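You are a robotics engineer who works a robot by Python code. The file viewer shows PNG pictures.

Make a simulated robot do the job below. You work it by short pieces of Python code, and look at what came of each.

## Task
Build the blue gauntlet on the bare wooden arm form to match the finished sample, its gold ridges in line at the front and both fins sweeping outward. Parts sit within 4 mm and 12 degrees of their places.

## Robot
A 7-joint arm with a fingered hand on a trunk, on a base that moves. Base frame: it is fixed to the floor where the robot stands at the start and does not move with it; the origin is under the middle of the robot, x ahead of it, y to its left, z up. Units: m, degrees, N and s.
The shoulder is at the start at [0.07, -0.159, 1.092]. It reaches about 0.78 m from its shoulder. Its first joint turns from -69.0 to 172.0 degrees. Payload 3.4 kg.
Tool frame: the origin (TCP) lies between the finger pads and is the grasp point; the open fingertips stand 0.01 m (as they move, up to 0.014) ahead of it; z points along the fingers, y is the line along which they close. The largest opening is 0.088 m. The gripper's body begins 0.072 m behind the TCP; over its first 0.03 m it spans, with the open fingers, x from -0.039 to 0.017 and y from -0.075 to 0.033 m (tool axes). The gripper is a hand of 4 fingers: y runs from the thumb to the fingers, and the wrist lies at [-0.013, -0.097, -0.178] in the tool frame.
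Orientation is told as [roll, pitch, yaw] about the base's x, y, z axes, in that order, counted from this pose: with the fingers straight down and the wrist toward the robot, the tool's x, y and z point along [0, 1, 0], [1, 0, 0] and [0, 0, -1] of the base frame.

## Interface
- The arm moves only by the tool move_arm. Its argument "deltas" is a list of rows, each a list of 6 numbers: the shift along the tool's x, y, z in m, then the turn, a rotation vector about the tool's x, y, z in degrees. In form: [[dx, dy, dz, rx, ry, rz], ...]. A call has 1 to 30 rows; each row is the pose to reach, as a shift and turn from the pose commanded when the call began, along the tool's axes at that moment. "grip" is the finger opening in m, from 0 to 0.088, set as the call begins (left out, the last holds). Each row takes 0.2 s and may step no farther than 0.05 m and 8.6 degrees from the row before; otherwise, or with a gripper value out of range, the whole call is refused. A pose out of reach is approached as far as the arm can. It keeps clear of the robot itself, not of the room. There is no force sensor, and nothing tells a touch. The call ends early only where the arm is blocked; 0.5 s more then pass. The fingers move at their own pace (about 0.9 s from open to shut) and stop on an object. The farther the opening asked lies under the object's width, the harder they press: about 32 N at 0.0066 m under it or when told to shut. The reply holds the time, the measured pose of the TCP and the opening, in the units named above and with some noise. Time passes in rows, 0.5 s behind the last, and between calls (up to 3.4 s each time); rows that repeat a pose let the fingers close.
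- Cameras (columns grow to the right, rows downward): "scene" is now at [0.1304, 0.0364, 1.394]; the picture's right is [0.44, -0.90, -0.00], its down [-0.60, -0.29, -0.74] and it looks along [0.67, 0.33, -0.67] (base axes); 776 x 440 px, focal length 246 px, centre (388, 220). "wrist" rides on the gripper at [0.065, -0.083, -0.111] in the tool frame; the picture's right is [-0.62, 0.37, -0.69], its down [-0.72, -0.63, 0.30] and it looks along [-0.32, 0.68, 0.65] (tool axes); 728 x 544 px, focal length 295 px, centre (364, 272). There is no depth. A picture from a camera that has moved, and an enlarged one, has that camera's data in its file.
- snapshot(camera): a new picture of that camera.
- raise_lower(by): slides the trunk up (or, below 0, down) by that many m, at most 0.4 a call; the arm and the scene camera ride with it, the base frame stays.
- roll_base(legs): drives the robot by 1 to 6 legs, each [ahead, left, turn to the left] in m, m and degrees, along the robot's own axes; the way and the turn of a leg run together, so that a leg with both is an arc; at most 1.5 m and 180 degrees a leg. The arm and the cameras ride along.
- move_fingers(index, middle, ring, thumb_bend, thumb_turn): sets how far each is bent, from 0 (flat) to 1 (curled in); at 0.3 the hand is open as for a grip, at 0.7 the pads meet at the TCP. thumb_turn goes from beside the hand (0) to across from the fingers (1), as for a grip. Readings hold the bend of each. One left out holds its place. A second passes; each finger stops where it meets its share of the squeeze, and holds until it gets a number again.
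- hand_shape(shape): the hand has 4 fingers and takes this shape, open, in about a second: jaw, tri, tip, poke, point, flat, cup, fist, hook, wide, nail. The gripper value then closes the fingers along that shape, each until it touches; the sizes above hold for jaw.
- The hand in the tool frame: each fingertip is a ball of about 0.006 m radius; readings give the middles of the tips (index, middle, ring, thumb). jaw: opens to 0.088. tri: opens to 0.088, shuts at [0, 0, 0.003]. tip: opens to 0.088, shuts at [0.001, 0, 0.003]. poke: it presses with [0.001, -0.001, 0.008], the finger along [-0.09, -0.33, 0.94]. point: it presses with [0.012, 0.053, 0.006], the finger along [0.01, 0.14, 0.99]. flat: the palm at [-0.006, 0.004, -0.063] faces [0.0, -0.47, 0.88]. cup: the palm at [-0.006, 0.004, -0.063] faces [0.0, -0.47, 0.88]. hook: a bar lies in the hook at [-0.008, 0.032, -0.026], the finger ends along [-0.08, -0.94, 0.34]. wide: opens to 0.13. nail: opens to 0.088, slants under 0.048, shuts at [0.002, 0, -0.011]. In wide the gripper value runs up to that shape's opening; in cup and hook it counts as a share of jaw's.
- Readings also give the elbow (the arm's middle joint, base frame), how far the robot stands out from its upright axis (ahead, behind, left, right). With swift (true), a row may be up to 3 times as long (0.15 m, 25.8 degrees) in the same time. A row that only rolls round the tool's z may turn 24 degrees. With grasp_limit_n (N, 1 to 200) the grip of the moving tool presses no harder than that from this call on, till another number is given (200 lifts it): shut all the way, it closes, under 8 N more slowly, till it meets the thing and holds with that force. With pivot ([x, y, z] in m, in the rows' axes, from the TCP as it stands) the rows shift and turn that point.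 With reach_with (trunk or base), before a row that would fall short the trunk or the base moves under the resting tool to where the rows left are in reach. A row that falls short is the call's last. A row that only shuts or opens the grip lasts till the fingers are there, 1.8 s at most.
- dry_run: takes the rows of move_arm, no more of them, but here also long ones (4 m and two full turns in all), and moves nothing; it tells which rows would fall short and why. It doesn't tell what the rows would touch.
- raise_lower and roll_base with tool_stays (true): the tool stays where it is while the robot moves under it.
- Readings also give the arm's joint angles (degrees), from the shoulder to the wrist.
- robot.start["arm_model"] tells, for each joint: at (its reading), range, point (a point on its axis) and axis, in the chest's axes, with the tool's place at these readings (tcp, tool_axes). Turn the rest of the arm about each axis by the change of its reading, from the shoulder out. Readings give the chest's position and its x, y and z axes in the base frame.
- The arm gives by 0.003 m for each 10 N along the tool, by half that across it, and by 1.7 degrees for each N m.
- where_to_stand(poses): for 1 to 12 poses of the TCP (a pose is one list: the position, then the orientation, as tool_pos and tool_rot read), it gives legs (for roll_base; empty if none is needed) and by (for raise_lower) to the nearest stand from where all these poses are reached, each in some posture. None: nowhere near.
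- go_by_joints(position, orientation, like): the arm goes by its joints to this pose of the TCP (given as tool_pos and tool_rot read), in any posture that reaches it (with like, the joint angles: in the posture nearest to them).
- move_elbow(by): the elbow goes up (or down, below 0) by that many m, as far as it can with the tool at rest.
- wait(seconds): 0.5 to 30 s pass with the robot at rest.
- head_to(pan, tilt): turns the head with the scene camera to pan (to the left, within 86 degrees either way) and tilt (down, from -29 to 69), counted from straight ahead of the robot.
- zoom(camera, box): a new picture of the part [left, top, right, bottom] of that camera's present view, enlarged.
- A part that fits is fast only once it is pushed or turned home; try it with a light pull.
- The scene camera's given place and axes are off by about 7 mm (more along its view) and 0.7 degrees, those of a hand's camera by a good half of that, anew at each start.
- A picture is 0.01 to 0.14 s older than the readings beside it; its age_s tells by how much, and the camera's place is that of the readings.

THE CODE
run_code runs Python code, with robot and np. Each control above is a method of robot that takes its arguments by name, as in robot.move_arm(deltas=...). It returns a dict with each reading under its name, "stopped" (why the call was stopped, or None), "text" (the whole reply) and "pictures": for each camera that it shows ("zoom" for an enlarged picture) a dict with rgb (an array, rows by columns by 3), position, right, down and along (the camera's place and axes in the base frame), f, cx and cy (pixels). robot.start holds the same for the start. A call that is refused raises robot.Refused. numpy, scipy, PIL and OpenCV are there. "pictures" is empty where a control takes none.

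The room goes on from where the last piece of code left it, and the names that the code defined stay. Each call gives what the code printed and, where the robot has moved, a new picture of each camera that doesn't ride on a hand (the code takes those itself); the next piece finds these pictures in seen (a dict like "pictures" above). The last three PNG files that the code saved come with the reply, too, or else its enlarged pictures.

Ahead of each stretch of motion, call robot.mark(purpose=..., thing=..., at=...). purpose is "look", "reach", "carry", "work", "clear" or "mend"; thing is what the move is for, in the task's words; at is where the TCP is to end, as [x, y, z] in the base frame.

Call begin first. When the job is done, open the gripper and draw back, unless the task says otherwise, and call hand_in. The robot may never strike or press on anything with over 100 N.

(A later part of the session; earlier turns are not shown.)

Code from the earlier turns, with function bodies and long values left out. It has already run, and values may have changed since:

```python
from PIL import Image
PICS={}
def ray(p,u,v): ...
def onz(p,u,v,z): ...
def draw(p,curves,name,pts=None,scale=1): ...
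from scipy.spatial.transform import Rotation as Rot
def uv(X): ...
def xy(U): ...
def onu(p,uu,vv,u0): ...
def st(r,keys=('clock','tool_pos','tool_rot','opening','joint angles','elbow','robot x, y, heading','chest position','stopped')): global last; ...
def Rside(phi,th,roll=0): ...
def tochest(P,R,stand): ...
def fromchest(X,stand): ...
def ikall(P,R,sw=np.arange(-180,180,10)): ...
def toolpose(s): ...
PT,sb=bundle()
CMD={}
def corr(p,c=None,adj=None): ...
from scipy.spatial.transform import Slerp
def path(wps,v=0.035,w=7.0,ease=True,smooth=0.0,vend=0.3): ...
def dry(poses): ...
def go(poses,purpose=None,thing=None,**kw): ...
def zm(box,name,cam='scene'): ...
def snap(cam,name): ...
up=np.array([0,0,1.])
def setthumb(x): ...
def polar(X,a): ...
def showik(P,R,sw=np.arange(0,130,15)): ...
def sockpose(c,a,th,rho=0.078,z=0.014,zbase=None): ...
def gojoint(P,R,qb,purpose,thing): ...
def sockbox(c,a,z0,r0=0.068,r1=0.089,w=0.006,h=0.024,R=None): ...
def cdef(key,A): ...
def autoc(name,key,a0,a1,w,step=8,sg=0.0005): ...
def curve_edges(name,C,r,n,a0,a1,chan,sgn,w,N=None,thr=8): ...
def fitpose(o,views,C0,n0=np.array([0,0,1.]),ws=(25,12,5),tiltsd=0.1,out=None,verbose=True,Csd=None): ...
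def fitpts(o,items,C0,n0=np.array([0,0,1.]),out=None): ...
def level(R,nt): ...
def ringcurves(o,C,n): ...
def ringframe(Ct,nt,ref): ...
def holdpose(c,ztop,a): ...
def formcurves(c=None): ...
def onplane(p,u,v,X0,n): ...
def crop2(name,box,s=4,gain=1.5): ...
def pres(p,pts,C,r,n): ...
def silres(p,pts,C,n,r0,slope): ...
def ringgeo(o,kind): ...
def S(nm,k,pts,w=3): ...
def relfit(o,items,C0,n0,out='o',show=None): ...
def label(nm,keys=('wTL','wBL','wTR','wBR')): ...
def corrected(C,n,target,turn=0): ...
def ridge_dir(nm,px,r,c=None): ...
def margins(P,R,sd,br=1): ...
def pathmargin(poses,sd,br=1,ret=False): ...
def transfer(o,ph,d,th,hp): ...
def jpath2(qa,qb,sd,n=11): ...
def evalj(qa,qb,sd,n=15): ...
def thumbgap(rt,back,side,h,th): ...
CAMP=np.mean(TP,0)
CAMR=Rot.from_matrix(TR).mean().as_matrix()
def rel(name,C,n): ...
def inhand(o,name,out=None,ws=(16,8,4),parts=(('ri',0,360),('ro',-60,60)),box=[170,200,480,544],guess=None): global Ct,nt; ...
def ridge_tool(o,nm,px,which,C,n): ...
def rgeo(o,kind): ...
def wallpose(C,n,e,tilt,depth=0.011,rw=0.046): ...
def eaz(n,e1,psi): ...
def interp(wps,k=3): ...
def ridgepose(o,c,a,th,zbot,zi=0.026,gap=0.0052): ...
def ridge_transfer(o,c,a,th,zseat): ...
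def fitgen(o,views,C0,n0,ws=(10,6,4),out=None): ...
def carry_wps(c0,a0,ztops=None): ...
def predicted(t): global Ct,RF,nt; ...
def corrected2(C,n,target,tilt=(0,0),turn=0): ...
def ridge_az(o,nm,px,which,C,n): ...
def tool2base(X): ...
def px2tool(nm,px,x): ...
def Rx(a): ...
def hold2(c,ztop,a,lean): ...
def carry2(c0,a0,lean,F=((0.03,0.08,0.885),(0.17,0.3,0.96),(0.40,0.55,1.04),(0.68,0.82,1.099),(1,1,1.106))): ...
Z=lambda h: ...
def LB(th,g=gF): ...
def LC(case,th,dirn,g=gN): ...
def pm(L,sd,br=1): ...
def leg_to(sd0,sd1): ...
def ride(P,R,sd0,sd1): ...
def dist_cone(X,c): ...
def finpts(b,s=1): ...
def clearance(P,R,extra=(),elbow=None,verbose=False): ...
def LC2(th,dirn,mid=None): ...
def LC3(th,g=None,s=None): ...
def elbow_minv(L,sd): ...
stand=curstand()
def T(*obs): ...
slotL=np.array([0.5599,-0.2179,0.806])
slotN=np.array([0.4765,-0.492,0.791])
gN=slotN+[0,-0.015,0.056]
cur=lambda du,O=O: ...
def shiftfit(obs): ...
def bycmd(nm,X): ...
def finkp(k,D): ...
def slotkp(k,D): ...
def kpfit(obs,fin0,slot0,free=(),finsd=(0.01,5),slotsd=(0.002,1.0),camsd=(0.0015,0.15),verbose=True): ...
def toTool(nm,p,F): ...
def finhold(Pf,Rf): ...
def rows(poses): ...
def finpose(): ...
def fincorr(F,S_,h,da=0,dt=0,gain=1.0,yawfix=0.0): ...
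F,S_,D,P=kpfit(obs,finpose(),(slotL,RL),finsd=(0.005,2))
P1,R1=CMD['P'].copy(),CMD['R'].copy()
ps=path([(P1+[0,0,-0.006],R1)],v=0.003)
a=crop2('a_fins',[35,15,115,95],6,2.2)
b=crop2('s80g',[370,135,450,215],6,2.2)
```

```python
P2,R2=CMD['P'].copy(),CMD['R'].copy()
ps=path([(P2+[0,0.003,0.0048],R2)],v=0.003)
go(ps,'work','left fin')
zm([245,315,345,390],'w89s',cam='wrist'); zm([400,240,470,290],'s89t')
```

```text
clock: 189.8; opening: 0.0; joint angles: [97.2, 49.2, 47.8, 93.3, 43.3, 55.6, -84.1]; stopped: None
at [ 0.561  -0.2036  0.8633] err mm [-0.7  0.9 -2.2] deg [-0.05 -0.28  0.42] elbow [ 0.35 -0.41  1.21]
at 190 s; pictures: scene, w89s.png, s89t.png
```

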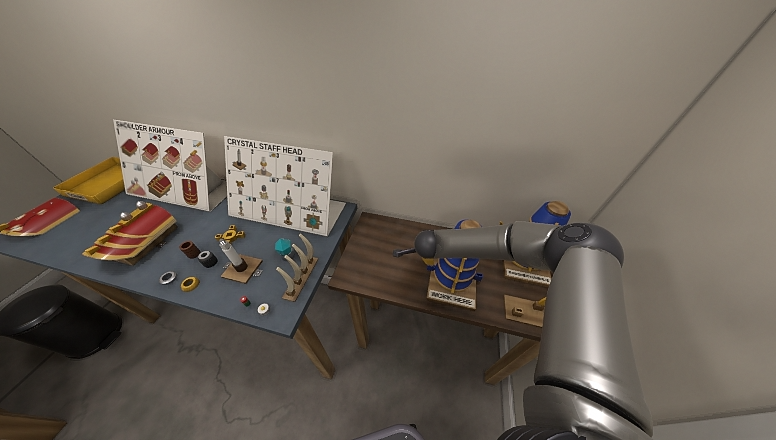

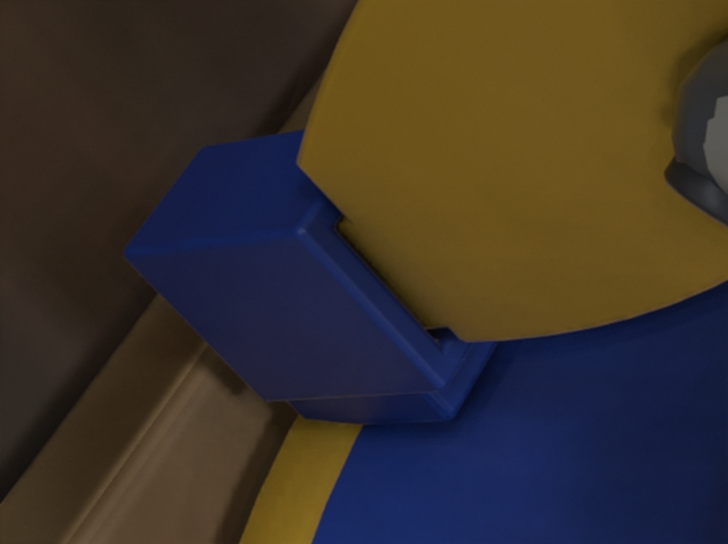

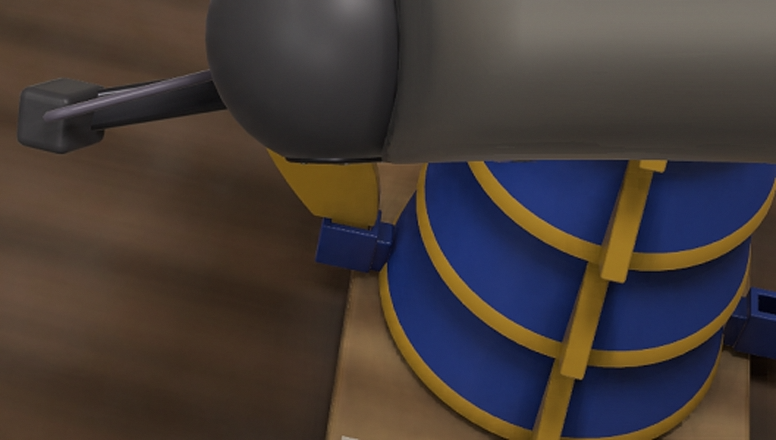

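```python
P3,R3_=CMD['P'].copy(),CMD['R'].copy()
go([(P3+[0,0,0.0018],R3_),(P3+[0,0,0.003],R3_)],'work','left fin')
zm([245,315,345,390],'w90s',cam='wrist'); zm([400,240,470,290],'s90t')
```

```text
clock: 190.5; opening: 0.0; joint angles: [97.7, 49.5, 47.8, 93.7, 43.6, 55.9, -84.4]; stopped: None
at [ 0.5622 -0.2036  0.8671] err mm [ 0.5  0.9 -1.4] deg [ 0.05 -0.27  0.43] elbow [ 0.35 -0.41  1.21]
at 190 s; pictures: scene, w90s.png, s90t.png
```

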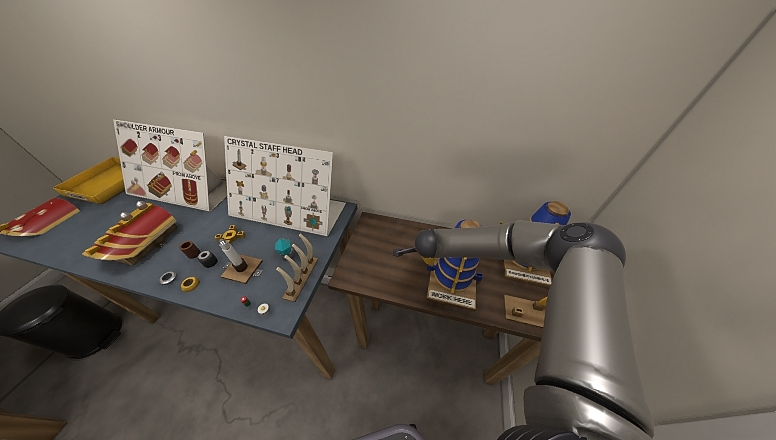

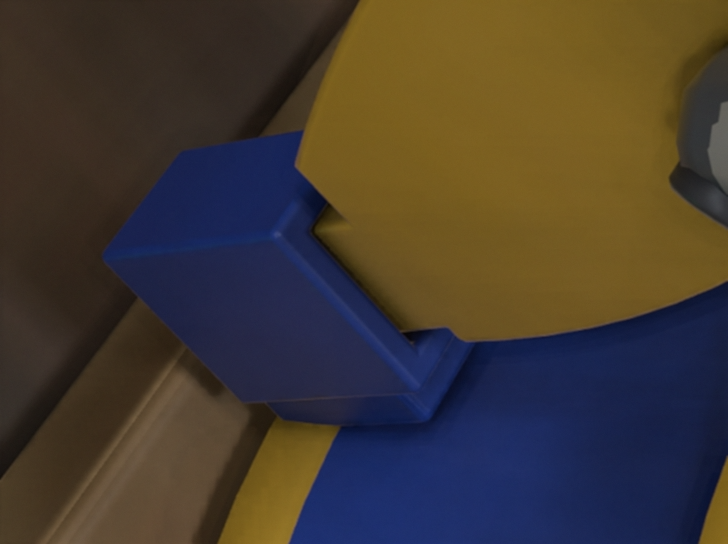

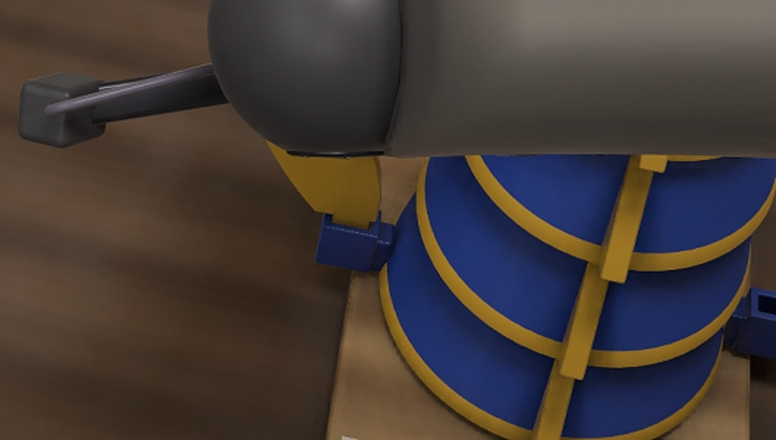

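```python
a=crop2('w88s',[280,150,520,420],3,2.4); b=crop2('w89s',[270,150,510,420],3,2.4); Image.fromarray(np.hstack([a,b])).save('o0.png')
a=crop2('s89t',[305,195,395,285],6,2.0); b=crop2('s88t',[315,195,405,285],6,2.0); Image.fromarray(np.hstack([a,b])).save('o1.png')
p=corr('s80sock'); print([uv(onz(p,a-0.4,b-0.4,0.806)).round(4) for a,b in ((163.5,140),(212.5,150),(209.5,174),(160.5,165))])
def gap_from(nm,C,hl,sh,t=0.0027,front=0.0057):
    """C: socket top centre; hl: pixels on the front top edge, sh: pixels on the shoulder's near edge"""
    p=corr(nm); z=[onu(p,x-0.4,y-0.4,C[0]-front)[2] for x,y in hl]; v=[onu(p,x-0.4,y-0.4,C[0]-front)[1] for x,y in hl]; k=np.polyfit(v,z,1)
    return [round((lambda X:X[2]-np.polyval(k,X[1]))(onu(p,x-0.4,y-0.4,C[0]-t))*1000,1) for x,y in sh]
print('sample s69z',gap_from('s69z',(0.705,-0.461,0.806),[(566,337.7),(605,330)],[(569.5,330),(597,325)]))
print('sample a_fins',gap_from('a_fins',(0.705,-0.461,0.806),[(64.5,58.3),(92,51.8)],[(66.5,53),(86,48.3)]))
print('mine s88t',gap_from('s88t',slotL,[(332.5,232),(385,240)],[(341.5,224),(378.5,231)]))
```

```text
[array([ 0.5661, -0.2077,  0.806 ]), array([ 0.5662, -0.2283,  0.806 ]), array([ 0.5541, -0.2284,  0.806 ]), array([ 0.5535, -0.2082,  0.806 ])]
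sample s69z [np.float64(1.5), np.float64(1.2)]
sample a_fins [np.float64(1.1), np.float64(1.2)]
mine s88t [np.float64(1.7), np.float64(0.8)]
at 190 s; pictures: o0.png, o1.png
```

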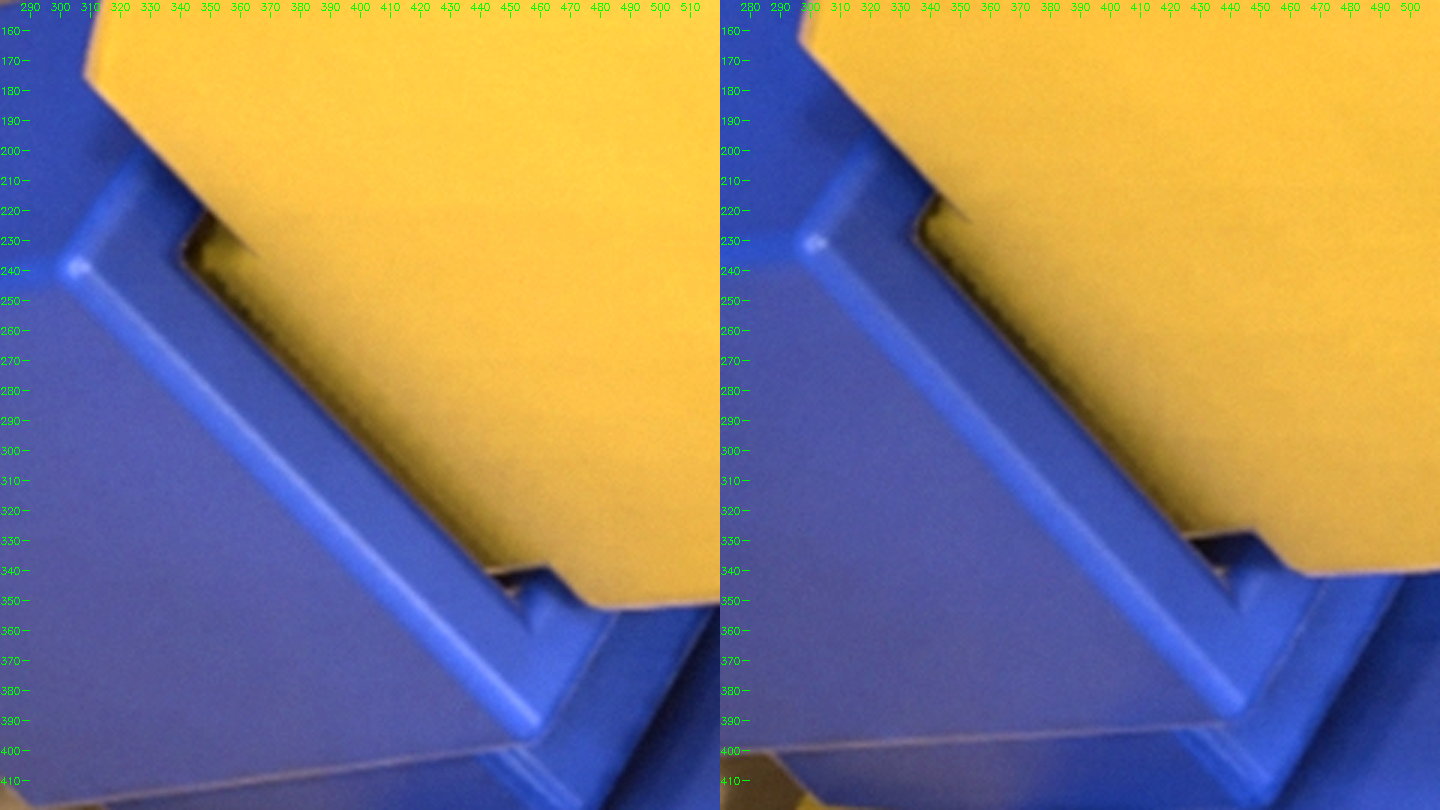

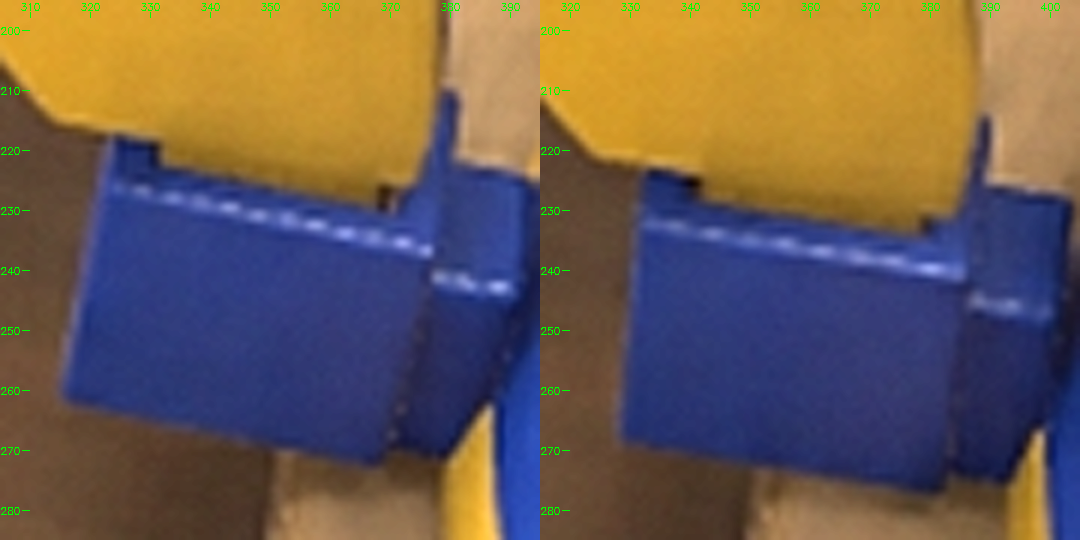

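```python
st82=PICS['s82z']['state']; Pm,Rm=toolpose(st82)
def head2tool(nm,px,x):
    Pm,Rm=toolpose(PICS[nm]['state']); o,d=ray(corr(nm),*px); o=Rm.T@(o-Pm); d=Rm.T@d; return (o+d*(x-o[0])/d[0]).round(4)
Image.fromarray(crop2('s82z',[270,170,450,370],4,1.8)).save('o0.png')
for x in (-0.028,-0.033,-0.038): print(x,head2tool('s82z',(298,275),x),head2tool('s82z',(303,228),x))
for nm,px,x in (('mid PIP',(346,336),-0.016),('mid DIP',(312,336),-0.014)): print(nm,head2tool('s82z',px,x))
print(st82['fingertips'])
```

```text
-0.028 [-0.028   0.0171 -0.0225] [-0.028  -0.0022 -0.0313]
-0.033 [-0.033   0.0219 -0.0294] [-0.033   0.0028 -0.0381]
-0.038 [-0.038   0.0266 -0.0363] [-0.038   0.0078 -0.045 ]
mid PIP [-0.016   0.0456 -0.0305]
mid DIP [-0.014   0.0349 -0.0057]
[[0.008, 0.0223, 0.0025], [-0.0067, 0.0232, 0.0028], [-0.0215, -0.0061, -0.0469], [-0.0007, -0.0237, 0.0031]]
at 190 s; pictures: o0.png
```

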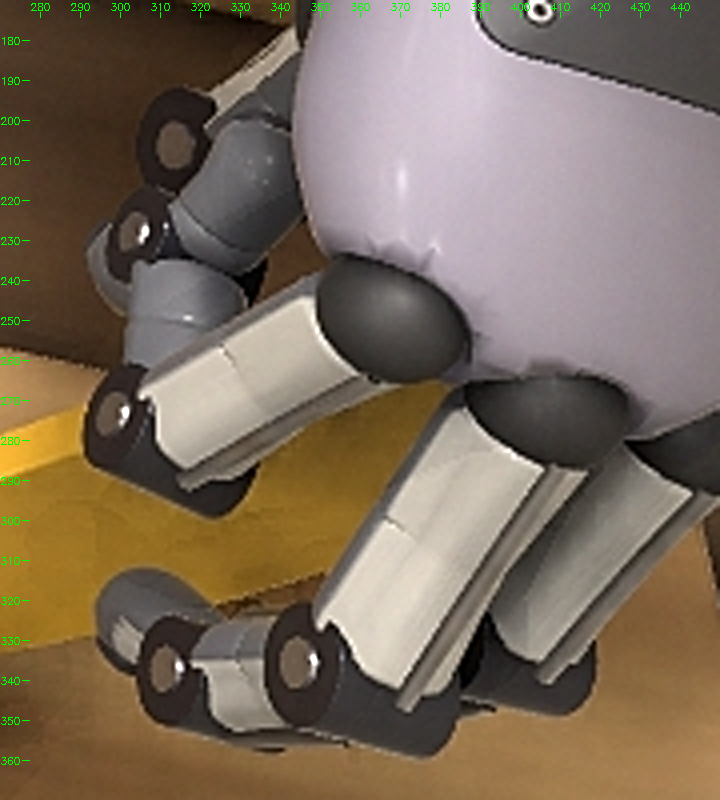

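```python
Ps=P3+[0,-0.0004,-0.0005]
go([(P3+[0,-0.0002,0.0008],R3_),(Ps,R3_)],'work','left fin')
zm([245,315,345,390],'w91s',cam='wrist')
ps=[(Ps,R3_)]*2+path([(Ps+[0,0.004,0.04],R3_),(Ps+[0,0.006,0.08],R3_)],v=0.028,smooth=1)
go(ps,'clear','left fin',grip=0.034)
zm([150,200,450,470],'w92z',cam='wrist'); zm([400,240,470,290],'s92t')
```

```text
clock: 191.2; opening: 0.0; joint angles: [96.4, 49.8, 49.3, 93.4, 43.0, 56.3, -84.9]; stopped: None
at [ 0.561  -0.2028  0.8637] err mm [-0.7  2.1 -1.3] deg [-0.05 -0.28  0.42] elbow [ 0.35 -0.41  1.21]
clock: 194.1; opening: 0.0349; joint angles: [108.3, 53.4, 49.9, 99.9, 51.7, 62.5, -93.1]; stopped: None
at [ 0.5619 -0.1967  0.9445] err mm [ 0.1  2.2 -0.5] deg [ 0.05 -0.27  0.53] elbow [ 0.34 -0.42  1.25]
at 194 s; pictures: scene, w91s.png, w92z.png, s92t.png
```

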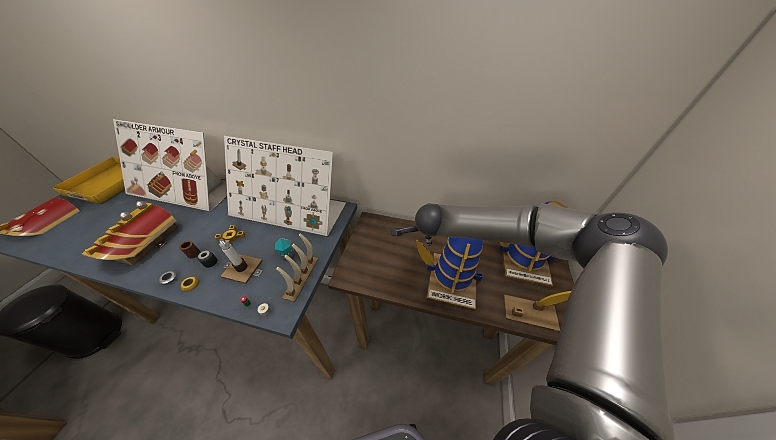

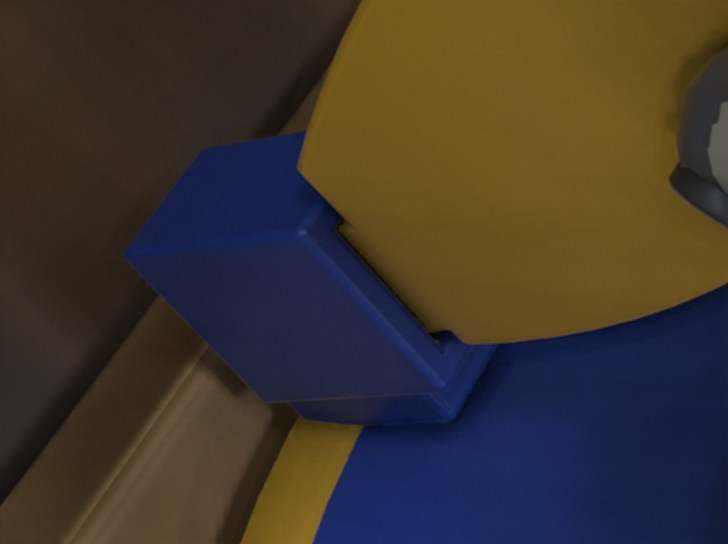

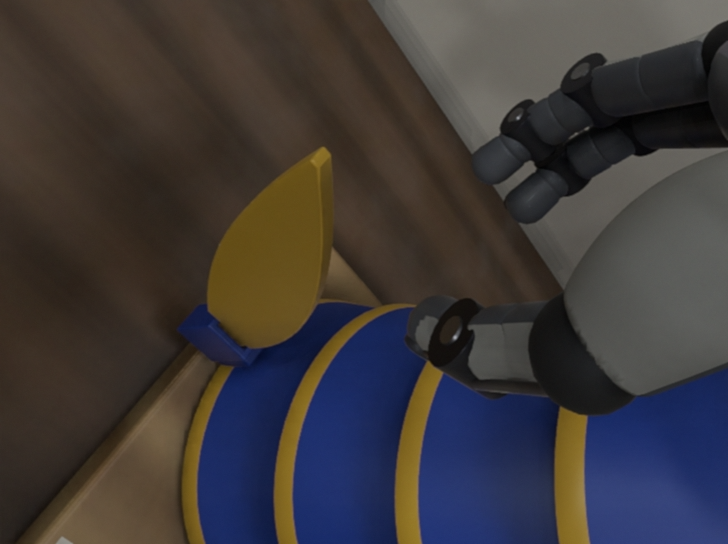

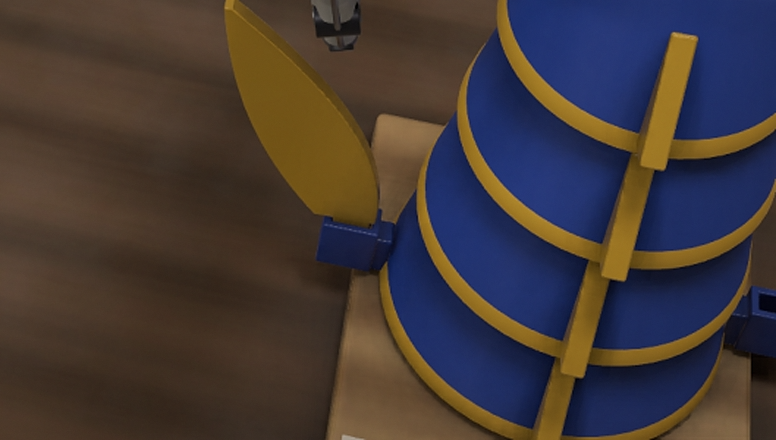

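```python
zm([505,283,580,333],'s92f')
Image.fromarray(crop2('s92f',[300,130,480,270],5,1.8)).save('o0.png')
Image.fromarray(crop2('w81g',[230,380,450,544],4,2.2)).save('o1.png')
```

```text
at 194 s; pictures: s92f.png, o0.png, o1.png
```

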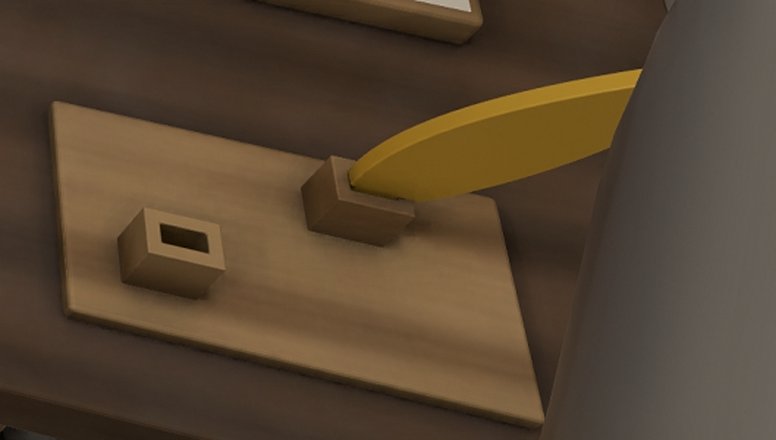

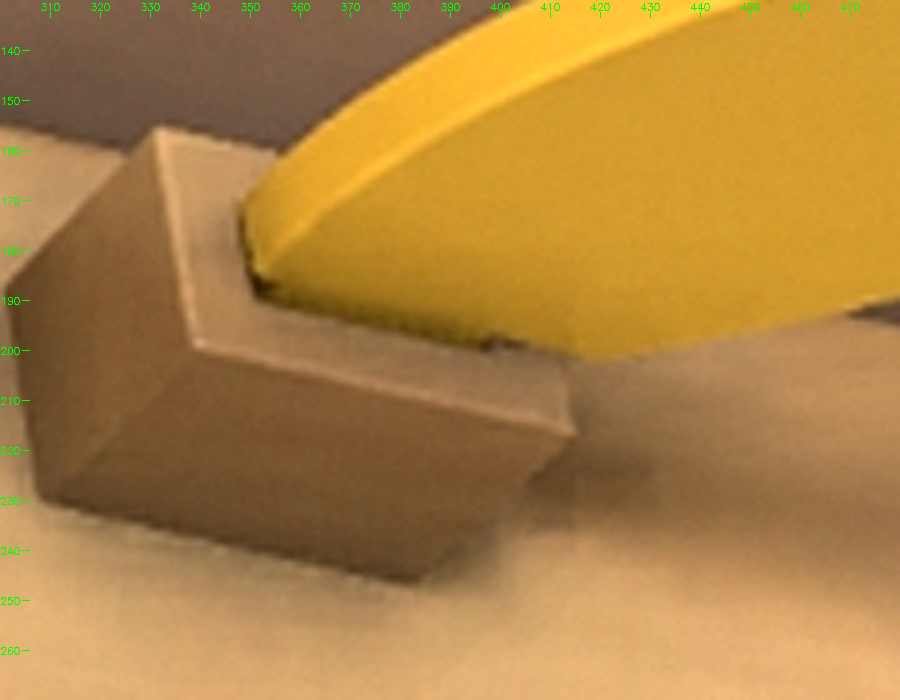

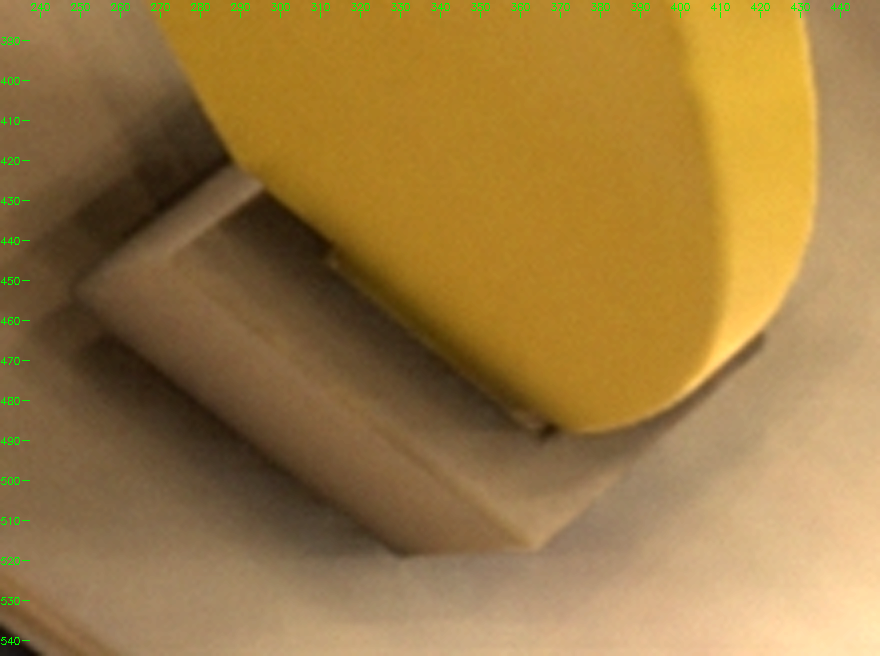

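```python
p=corr('s92f')
f=lambda q:uv(onz(p,q[0]-0.4,q[1]-0.4,0.791))
nb=np.array([f(q) for q in ((145,208),(148.5,251),(225,270))]); fb=np.array([f(q) for q in ((331.5,155.5),(339,199),(415,216))]); print(nb.round(4),fb.round(4),(fb-nb).round(4))
slotF=slotN+(fb-nb).mean(0); print(slotF)
gF=slotF+[0,-0.0385,0.091]; Rf=Rside(90,88)
pre=(gF+[0,0,0.045],Rf)
LEFT=finpts(slotL,-1)
sl=Slerp([0,1],Rot.from_matrix([CMD['R'],Rf]))
wps=[(np.array([0.485,-0.195,0.955]),sl(0.1).as_matrix()),(np.array([0.432,-0.27,0.955]),sl(0.3).as_matrix()),(np.array([0.44,-0.42,0.95]),sl(0.6).as_matrix()),(np.array([0.495,-0.56,0.94]),sl(0.95).as_matrix()),pre]
ps=path(wps,v=0.045,w=8,smooth=1); dry(ps+[(gF,Rf)])
print([clearance(P_,R_,[finpts(slotF),LEFT]) for P_,R_ in ps]); print(elbow_minv(ps+[(gF,Rf)],stand), pathmargin(ps+[(gF,Rf)],stand))
for s,q,m,e in ikall(*tochest(gF,Rf,stand),sw=np.arange(0,150,15)):
    if m>0 and q[5]>0 and q[0]>20: print(s,q.round(),round(m),fromchest(e,stand).round(3))
```

```text
[[ 0.4843 -0.4801  0.791 ]
 [ 0.4688 -0.4796  0.791 ]
 [ 0.4682 -0.5037  0.791 ]] [[ 0.5202 -0.545   0.791 ]
 [ 0.504  -0.5448  0.791 ]
 [ 0.5039 -0.569   0.791 ]] [[ 0.0359 -0.0649 -0.    ]
 [ 0.0352 -0.0652  0.    ]
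 [ 0.0357 -0.0653 -0.    ]]
[ 0.51211327 -0.55713521  0.791     ]
15 rows: every row is in reach
fingertips at the last pose, as now bent (base frame): [[0.794, -0.004, 0.878], [0.806, -0.015, 0.878], [0.797, -0.047, 0.927], [0.768, -0.044, 0.879]]
[(np.float64(0.032), (0, 'x1')), (np.float64(0.042), (1, 'gaunt')), (np.float64(0.055), (1, 'gaunt')), (np.float64(0.052), (1, 'gaunt')), (np.float64(0.042), (1, 'gaunt')), (np.float64(0.044), (1, 'gaunt')), (np.float64(0.062), (1, 'gaunt')), (np.float64(0.088), (1, 'gaunt')), (np.float64(0.119), (1, 'gaunt')), (np.float64(0.107), (0, 'x0')), (np.float64(0.071), (0, 'x0')), (np.float64(0.042), (0, 'x0')), (np.float64(0.023), (0, 'x0')), (np.float64(0.012), (0, 'x0'))]
-0.608 7.726158411589836
0 [141.  58. -47.  83. -95.  24.  62.] 29 [ 0.281 -0.501  1.295]
15 [ 157.   65.  -50.   83. -113.   15.   69.] 13 [ 0.252 -0.533  1.289]
45 [ 32. 105. 100.  83. 128.  11. 166.] 6 [ 0.193 -0.582  1.248]
135 [160. 137.  51.  83.  53.  66. 167.] 5 [ 0.135 -0.534  1.022]
at 194 s; pictures: scene
```

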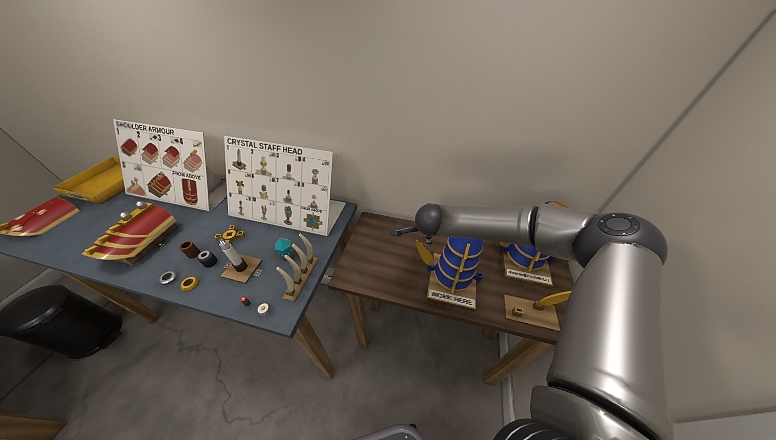

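```python
go(ps,'reach','right fin')
snap('wrist','w93'); zm([200,230,440,440],'w93z',cam='wrist'); zm([510,255,620,335],'s93z')
```

```text
clock: 199.0; opening: 0.0349; joint angles: [150.1, 52.0, -54.4, 87.9, -101.5, 25.3, 69.5]; stopped: None
at [ 0.5111 -0.5936  0.9258] err mm [-1.   2.  -1.2] deg [0.1 0.  0.4] elbow [ 0.27 -0.49  1.33]
at 199 s; pictures: scene, w93.png, w93z.png, s93z.png
```

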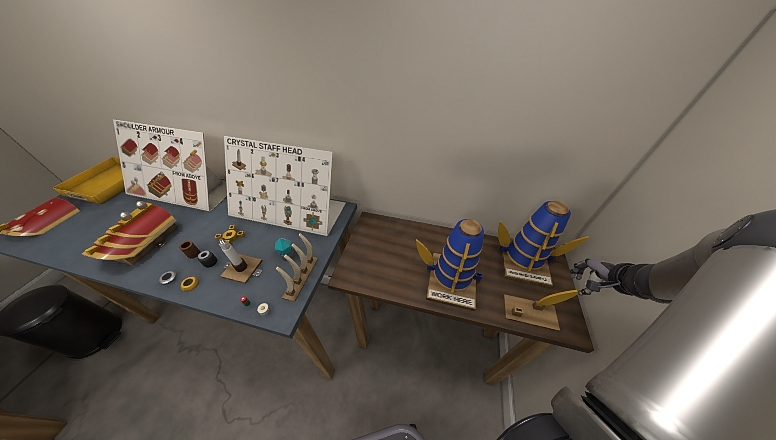

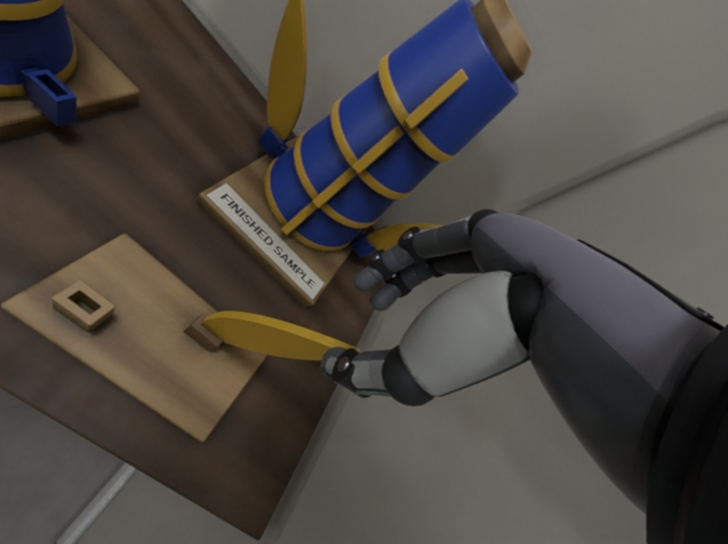

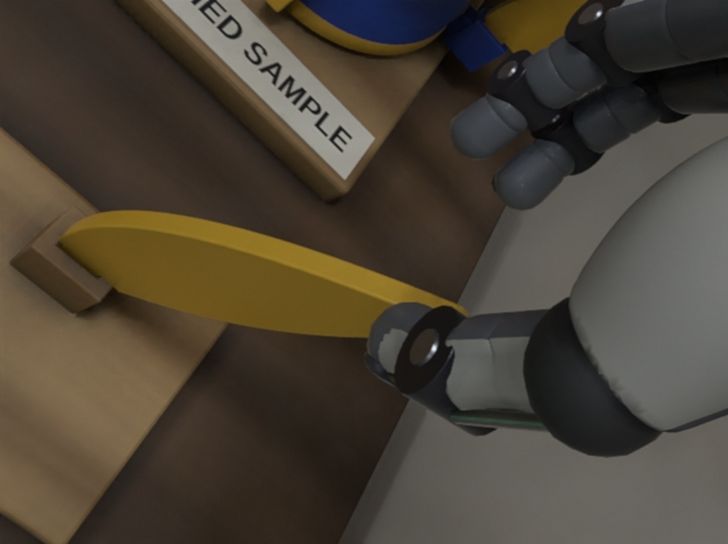

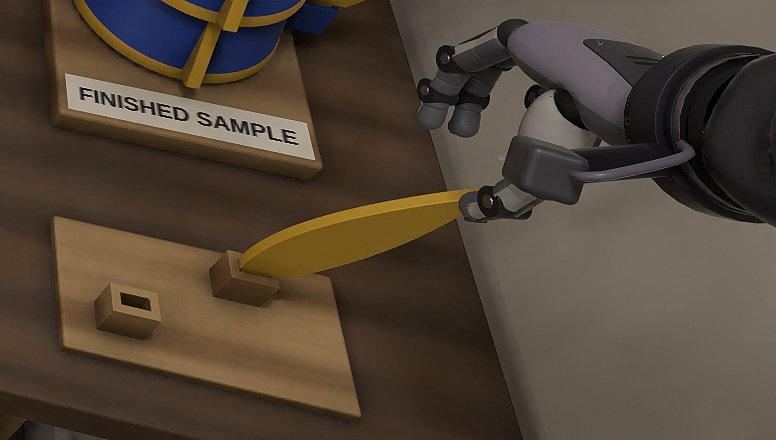

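```python
zm([40,255,240,375],'w93b',cam='wrist'); zm([10,50,110,130],'w93k',cam='wrist')
```

```text
at 199 s; pictures: w93b.png, w93k.png
```

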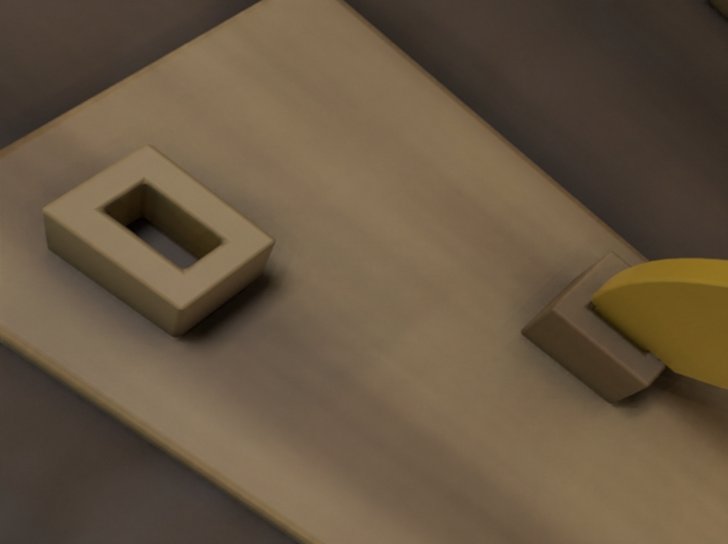

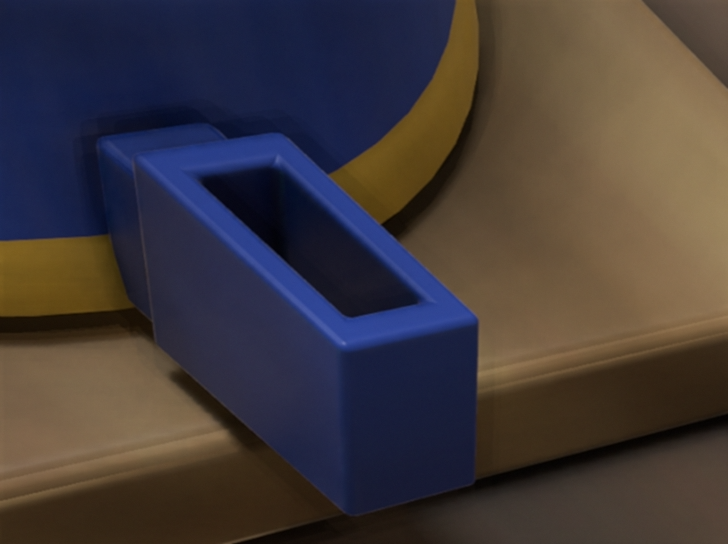

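```python
slotR=np.array([0.5612,-0.3752,0.806]); hu,hv=0.0085,0.012
obs=[('w93b',q,slotN+o) for q,o in (((42,210),(-hu,hv,0)),((149,144),(hu,hv,0)),((275,241),(hu,-hv,0)),((179,310),(-hu,-hv,0)),((101,209),(-.0036,.0075,0)),((145,180),(.0036,.0075,0)),((225,241),(.0036,-.0075,0)),((183,271),(-.0036,-.0075,0)))]
obs+=[('w93b',q,slotF+o) for q,o in (((551,311),(-hu,hv,0)),((611,252),(hu,hv,0)),((647,385),(-hu,-hv,0)),((521,332),(-hu,hv,-0.025)),((613,404),(-hu,-hv,-0.025)))]
obs+=[('w93k',q,slotR+o) for q,o in (((197,177),(-.0036,.0075,0)),((279,165),(.0036,.0075,0)),((422,302),(.0036,-.0075,0)),((347,319),(-.0036,-.0075,0)))]
d=shiftfit(obs)
print('tip far fin (earlier)',uv(PT['tipF']),'upright model',slotF+[0,-0.0525,0.1128])
tipw=[slotF+d+[du,-0.0525-dv,0.1128-dv*0.5] for du in (-0.0027,0.0027) for dv in (0,0.004)]
draw(corr('w93z'),[],'o0',pts=np.array([xy(x) for x in tipw]))
print('grasp by command',bycmd('w93b',gF+d),'nominal',gF)
A=np.array([CMD['R']@rel('w93b',xy(gN),xy(np.array(a,float)))[1] for a in np.eye(3)]).T; A=Rot.from_matrix(A).as_matrix(); print(np.degrees(Rot.from_matrix(A).as_rotvec()))
print('tip by w81g & s84z',T(('w81g',(233,48)),('a_fins',(530,66))),T(('w81g',(279,33)),('a_fins',(532,70))),T(('w81g',(279,33)),('s84z',(612,211))),T(('w81g',(300,52)),('s84z',(607,207))))
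```

```text
shift mm [-0.7  1.6  1.4] res [-0.4  0.6  0.3 -0.2  0.4 -0.7  0.1  0.2 -0.3  0.3  0.   0.2  0.3 -0.1
  0.3  0.1 -0.4 -0.   0.3 -0.5 -0.5  0.4 -0.9  0.8 -1.6  0.2  0.1 -0.2
  0.5 -0.3  1.  -0.2  0.4 -0.3]
tip far fin (earlier) [ 0.51140817 -0.61362207  0.90308794] upright model [ 0.51211327 -0.60963521  0.9038    ]
grasp by command [ 0.51145462 -0.59790386  0.88437306] nominal [ 0.51211327 -0.59563521  0.882     ]
[-0.16279725  0.03319847 -0.40613847]
tip by w81g & s84z (array([ 0.5118, -0.6134,  0.9032]), array([1.2, 1. ])) (array([ 0.5079, -0.6121,  0.9043]), array([0.2, 0.2])) (array([ 0.5078, -0.6124,  0.9045]), array([0.4, 0.4])) (array([ 0.5082, -0.6096,  0.9061]), array([0.4, 0.5]))
at 199 s; pictures: o0.png
```

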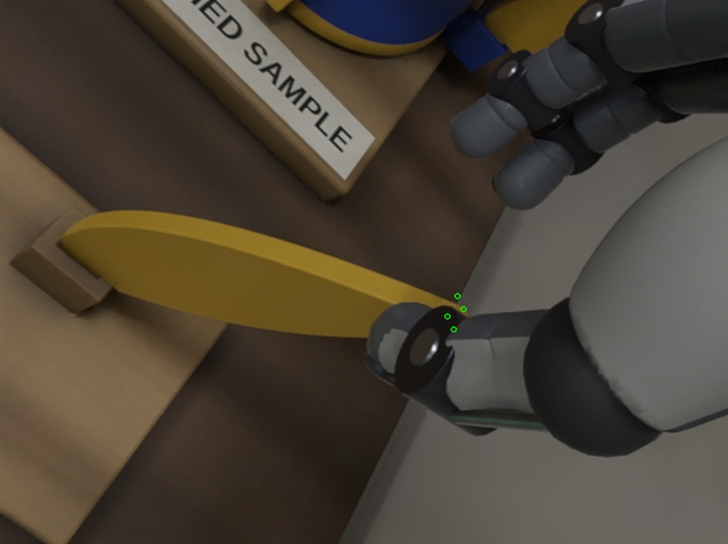

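```python
Pg=np.array([0.5118,-0.6003,0.8835]); Rg=A@Rf
ps=path([(Pg+[0,0,0.025],Rg),(Pg,Rg)],v=0.02,smooth=1)
go(ps,'reach','right fin')
zm([200,230,480,440],'w94z',cam='wrist'); zm([510,255,620,335],'s94z')
```

```text
clock: 200.6; opening: 0.0349; joint angles: [146.5, 60.0, -48.6, 83.2, -99.1, 21.7, 63.1]; stopped: None
at [ 0.5115 -0.6002  0.8823] err mm [-0.3  0.1 -1.2] deg [-0.24 -0.03  0.41] elbow [ 0.27 -0.51  1.3 ]
at 201 s; pictures: scene, w94z.png, s94z.png
```

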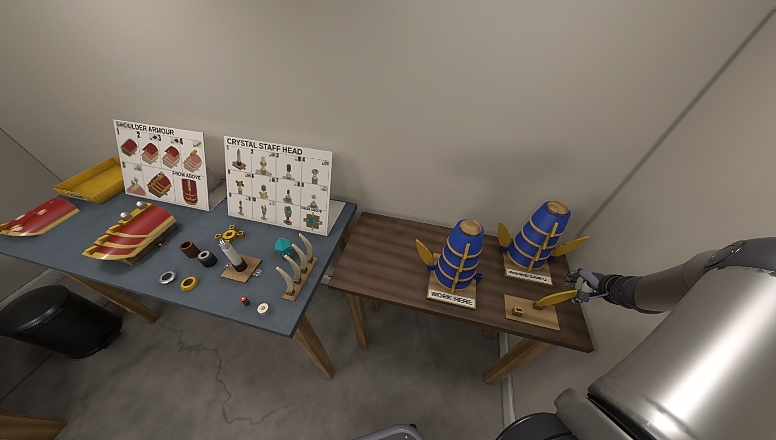

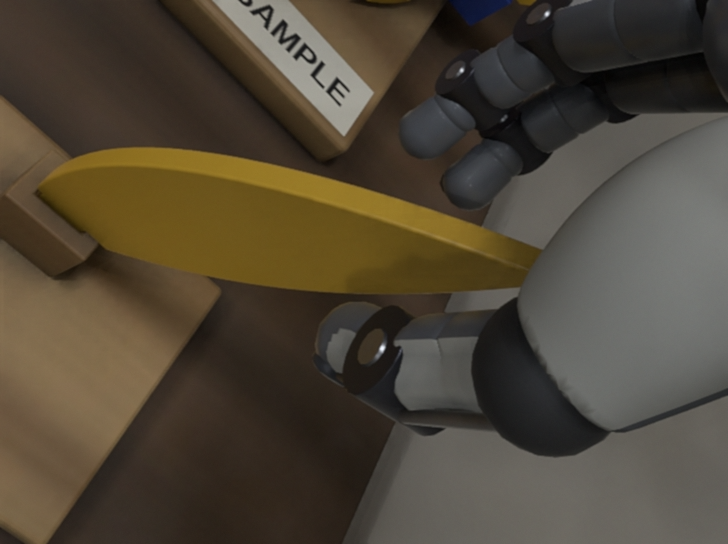

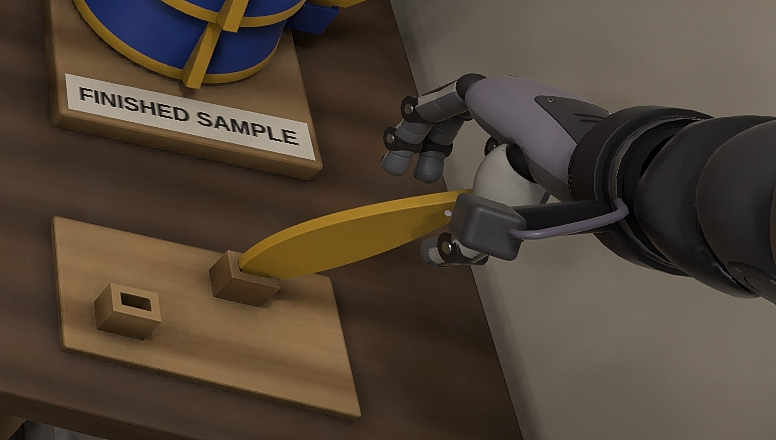

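```python
raw=PICS['w94z']; Rc=np.stack([raw['right'],raw['down'],raw['along']],1)
pts=[raw['position']+Rc@CAMR.T@(np.array(X)-CAMP) for X in ([0.0065,-0.003,0.003],[0,-0.003,0.003],[-0.007,-0.003,0.003])]
draw(corr('w94z'),[],'o0',pts=np.array(pts))
```

```text
at 201 s; pictures: o0.png
```

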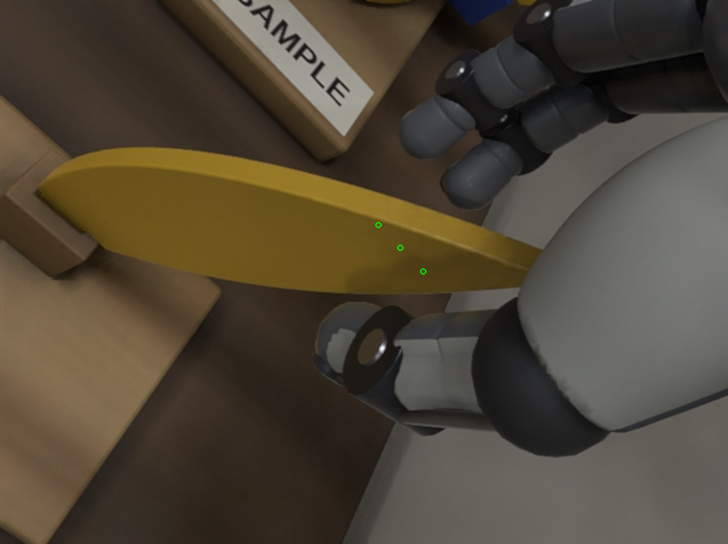

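```python
def px2tooly(nm,px,y):
    raw=PICS[nm]; Rc=np.stack([raw['right'],raw['down'],raw['along']],1); o,d=ray(corr(nm),*px); o=CAMP+CAMR@Rc.T@(o-raw['position']); d=CAMR@Rc.T@d; return o+d*(y-o[1])/d[1]
for nm_,L,y in (('inner far',[(200,150),(300,171),(350,184),(400,200),(450,217),(500,235),(540,251)],0.0024),('inner near',[(200,170),(300,195),(350,210),(400,226),(450,243),(500,261),(525,271)],-0.003),('outer near',[(200,277),(300,291),(350,294),(400,295),(450,293),(500,289)],-0.003)):
    print(nm_,[tuple((px2tooly('w94z',q,y)[[0,2]]*1000).round(1).tolist()) for q in L])
print('block corners',[ (px2tooly('w94z',q,-0.0088)*1000).round(1) for q in ((5,195),(85,260))])
```

```text
inner far [(34.1, 36.4), (20.5, 16.3), (13.7, 7.7), (6.6, -0.0), (-0.5, -7.3), (-7.6, -14.1), (-13.4, -19.1)]
inner near [(32.2, 33.0), (18.4, 14.2), (11.6, 6.1), (4.7, -1.5), (-2.1, -8.6), (-8.8, -15.3), (-12.4, -18.4)]
outer near [(7.3, 69.0), (-4.5, 40.8), (-8.6, 27.2), (-11.8, 14.2), (-14.0, 1.7), (-15.5, -10.1)]
block corners [array([51.1, -8.8, 93.5]), array([26.6, -8.8, 92.3])]
at 201 s; pictures: none, as the robot has not moved
```

```python
Pg=Pg+Rg@[-0.0012,0,0.004]
go([(Pg,Rg)],'reach','right fin')
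go([(Pg,Rg)],None,grip=0.0)
print(last['fingertips'],last['bend'])
zm([170,230,480,440],'w95z',cam='wrist'); zm([510,255,620,335],'s95z')
```

```text
clock: 201.6; opening: 0.0349; joint angles: [145.8, 60.8, -47.8, 82.4, -99.3, 21.6, 63.1]; stopped: None
at [ 0.5135 -0.601   0.8776] err mm [ 1.7  0.3 -1.9] deg [-0.04 -0.03  0.41] elbow [ 0.27 -0.51  1.29]
clock: 203.8; opening: 0.0009; joint angles: [145.8, 60.8, -47.7, 82.4, -99.3, 21.6, 63.0]; stopped: None
at [ 0.5137 -0.6007  0.8776] err mm [ 1.9  0.7 -1.9] deg [-0.14 -0.13  0.41] elbow [ 0.27 -0.51  1.29]
[[0.0055, 0.004, 0.0023], [-0.0073, 0.0041, 0.0026], [-0.0208, -0.0061, -0.0496], [0.0015, -0.0077, 0.0017]] [0.71, 0.71, 0.97, 0.68, 1.0]
at 204 s; pictures: scene, w95z.png, s95z.png
```

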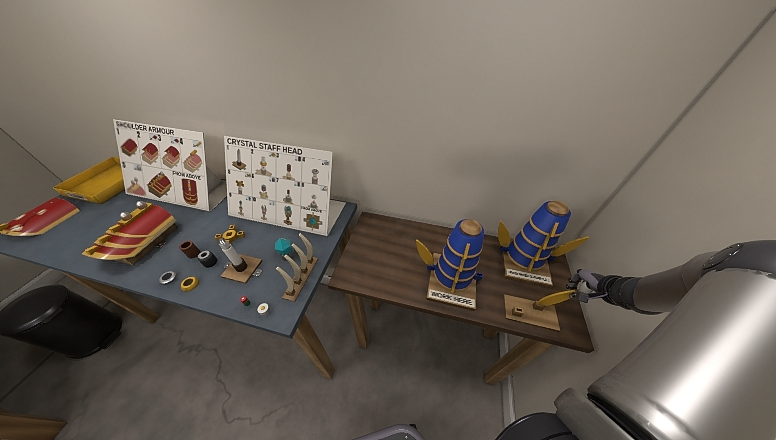

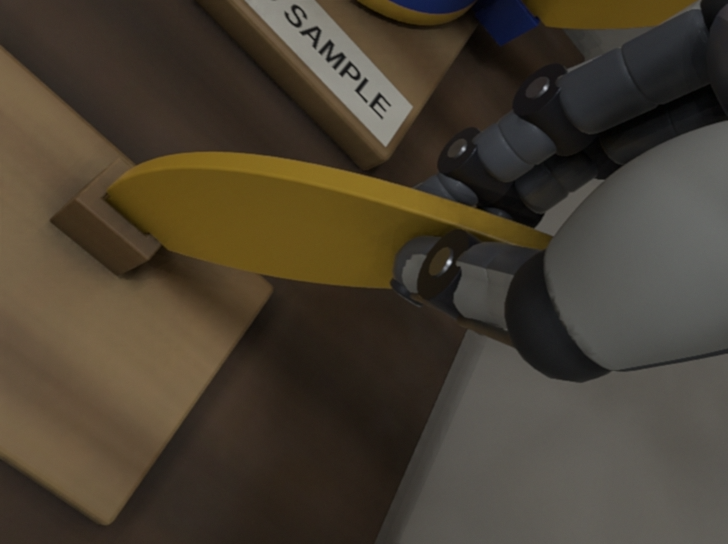

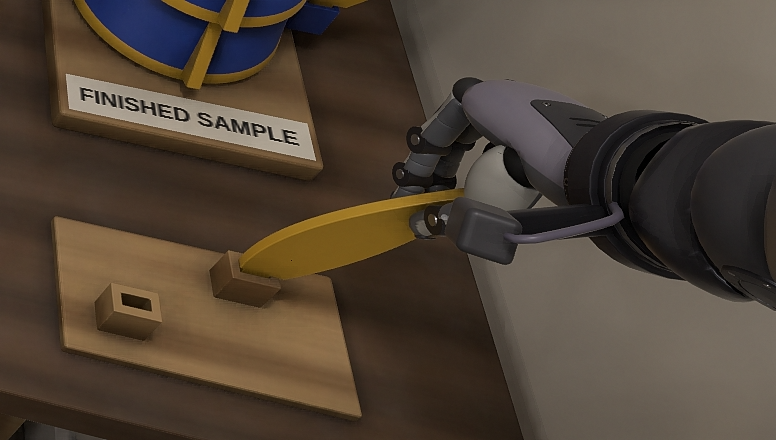

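```python
ps=path([(Pg+A@up*0.042,Rg)],v=0.012)
go(ps,'carry','right fin')
print(last['fingertips'],last['bend'])
zm([170,230,480,440],'w96z',cam='wrist'); zm([175,280,275,355],'w96s',cam='wrist'); zm([520,275,585,315],'s96t')
```

```text
clock: 205.5; opening: 0.0; joint angles: [147.5, 52.5, -53.8, 86.3, -99.8, 26.3, 69.2]; stopped: None
at [ 0.5135 -0.6004  0.9216] err mm [1.6 0.8 0.1] deg [-0.04 -0.03  0.41] elbow [ 0.27 -0.49  1.32]
[[0.0073, 0.0054, 0.0033], [-0.0073, 0.0041, 0.0026], [-0.0211, -0.0034, -0.0559], [0.0008, -0.0077, 0.0023]] [0.7, 0.71, 1.0, 0.67, 1.0]
at 205 s; pictures: scene, w96z.png, w96s.png, s96t.png
```

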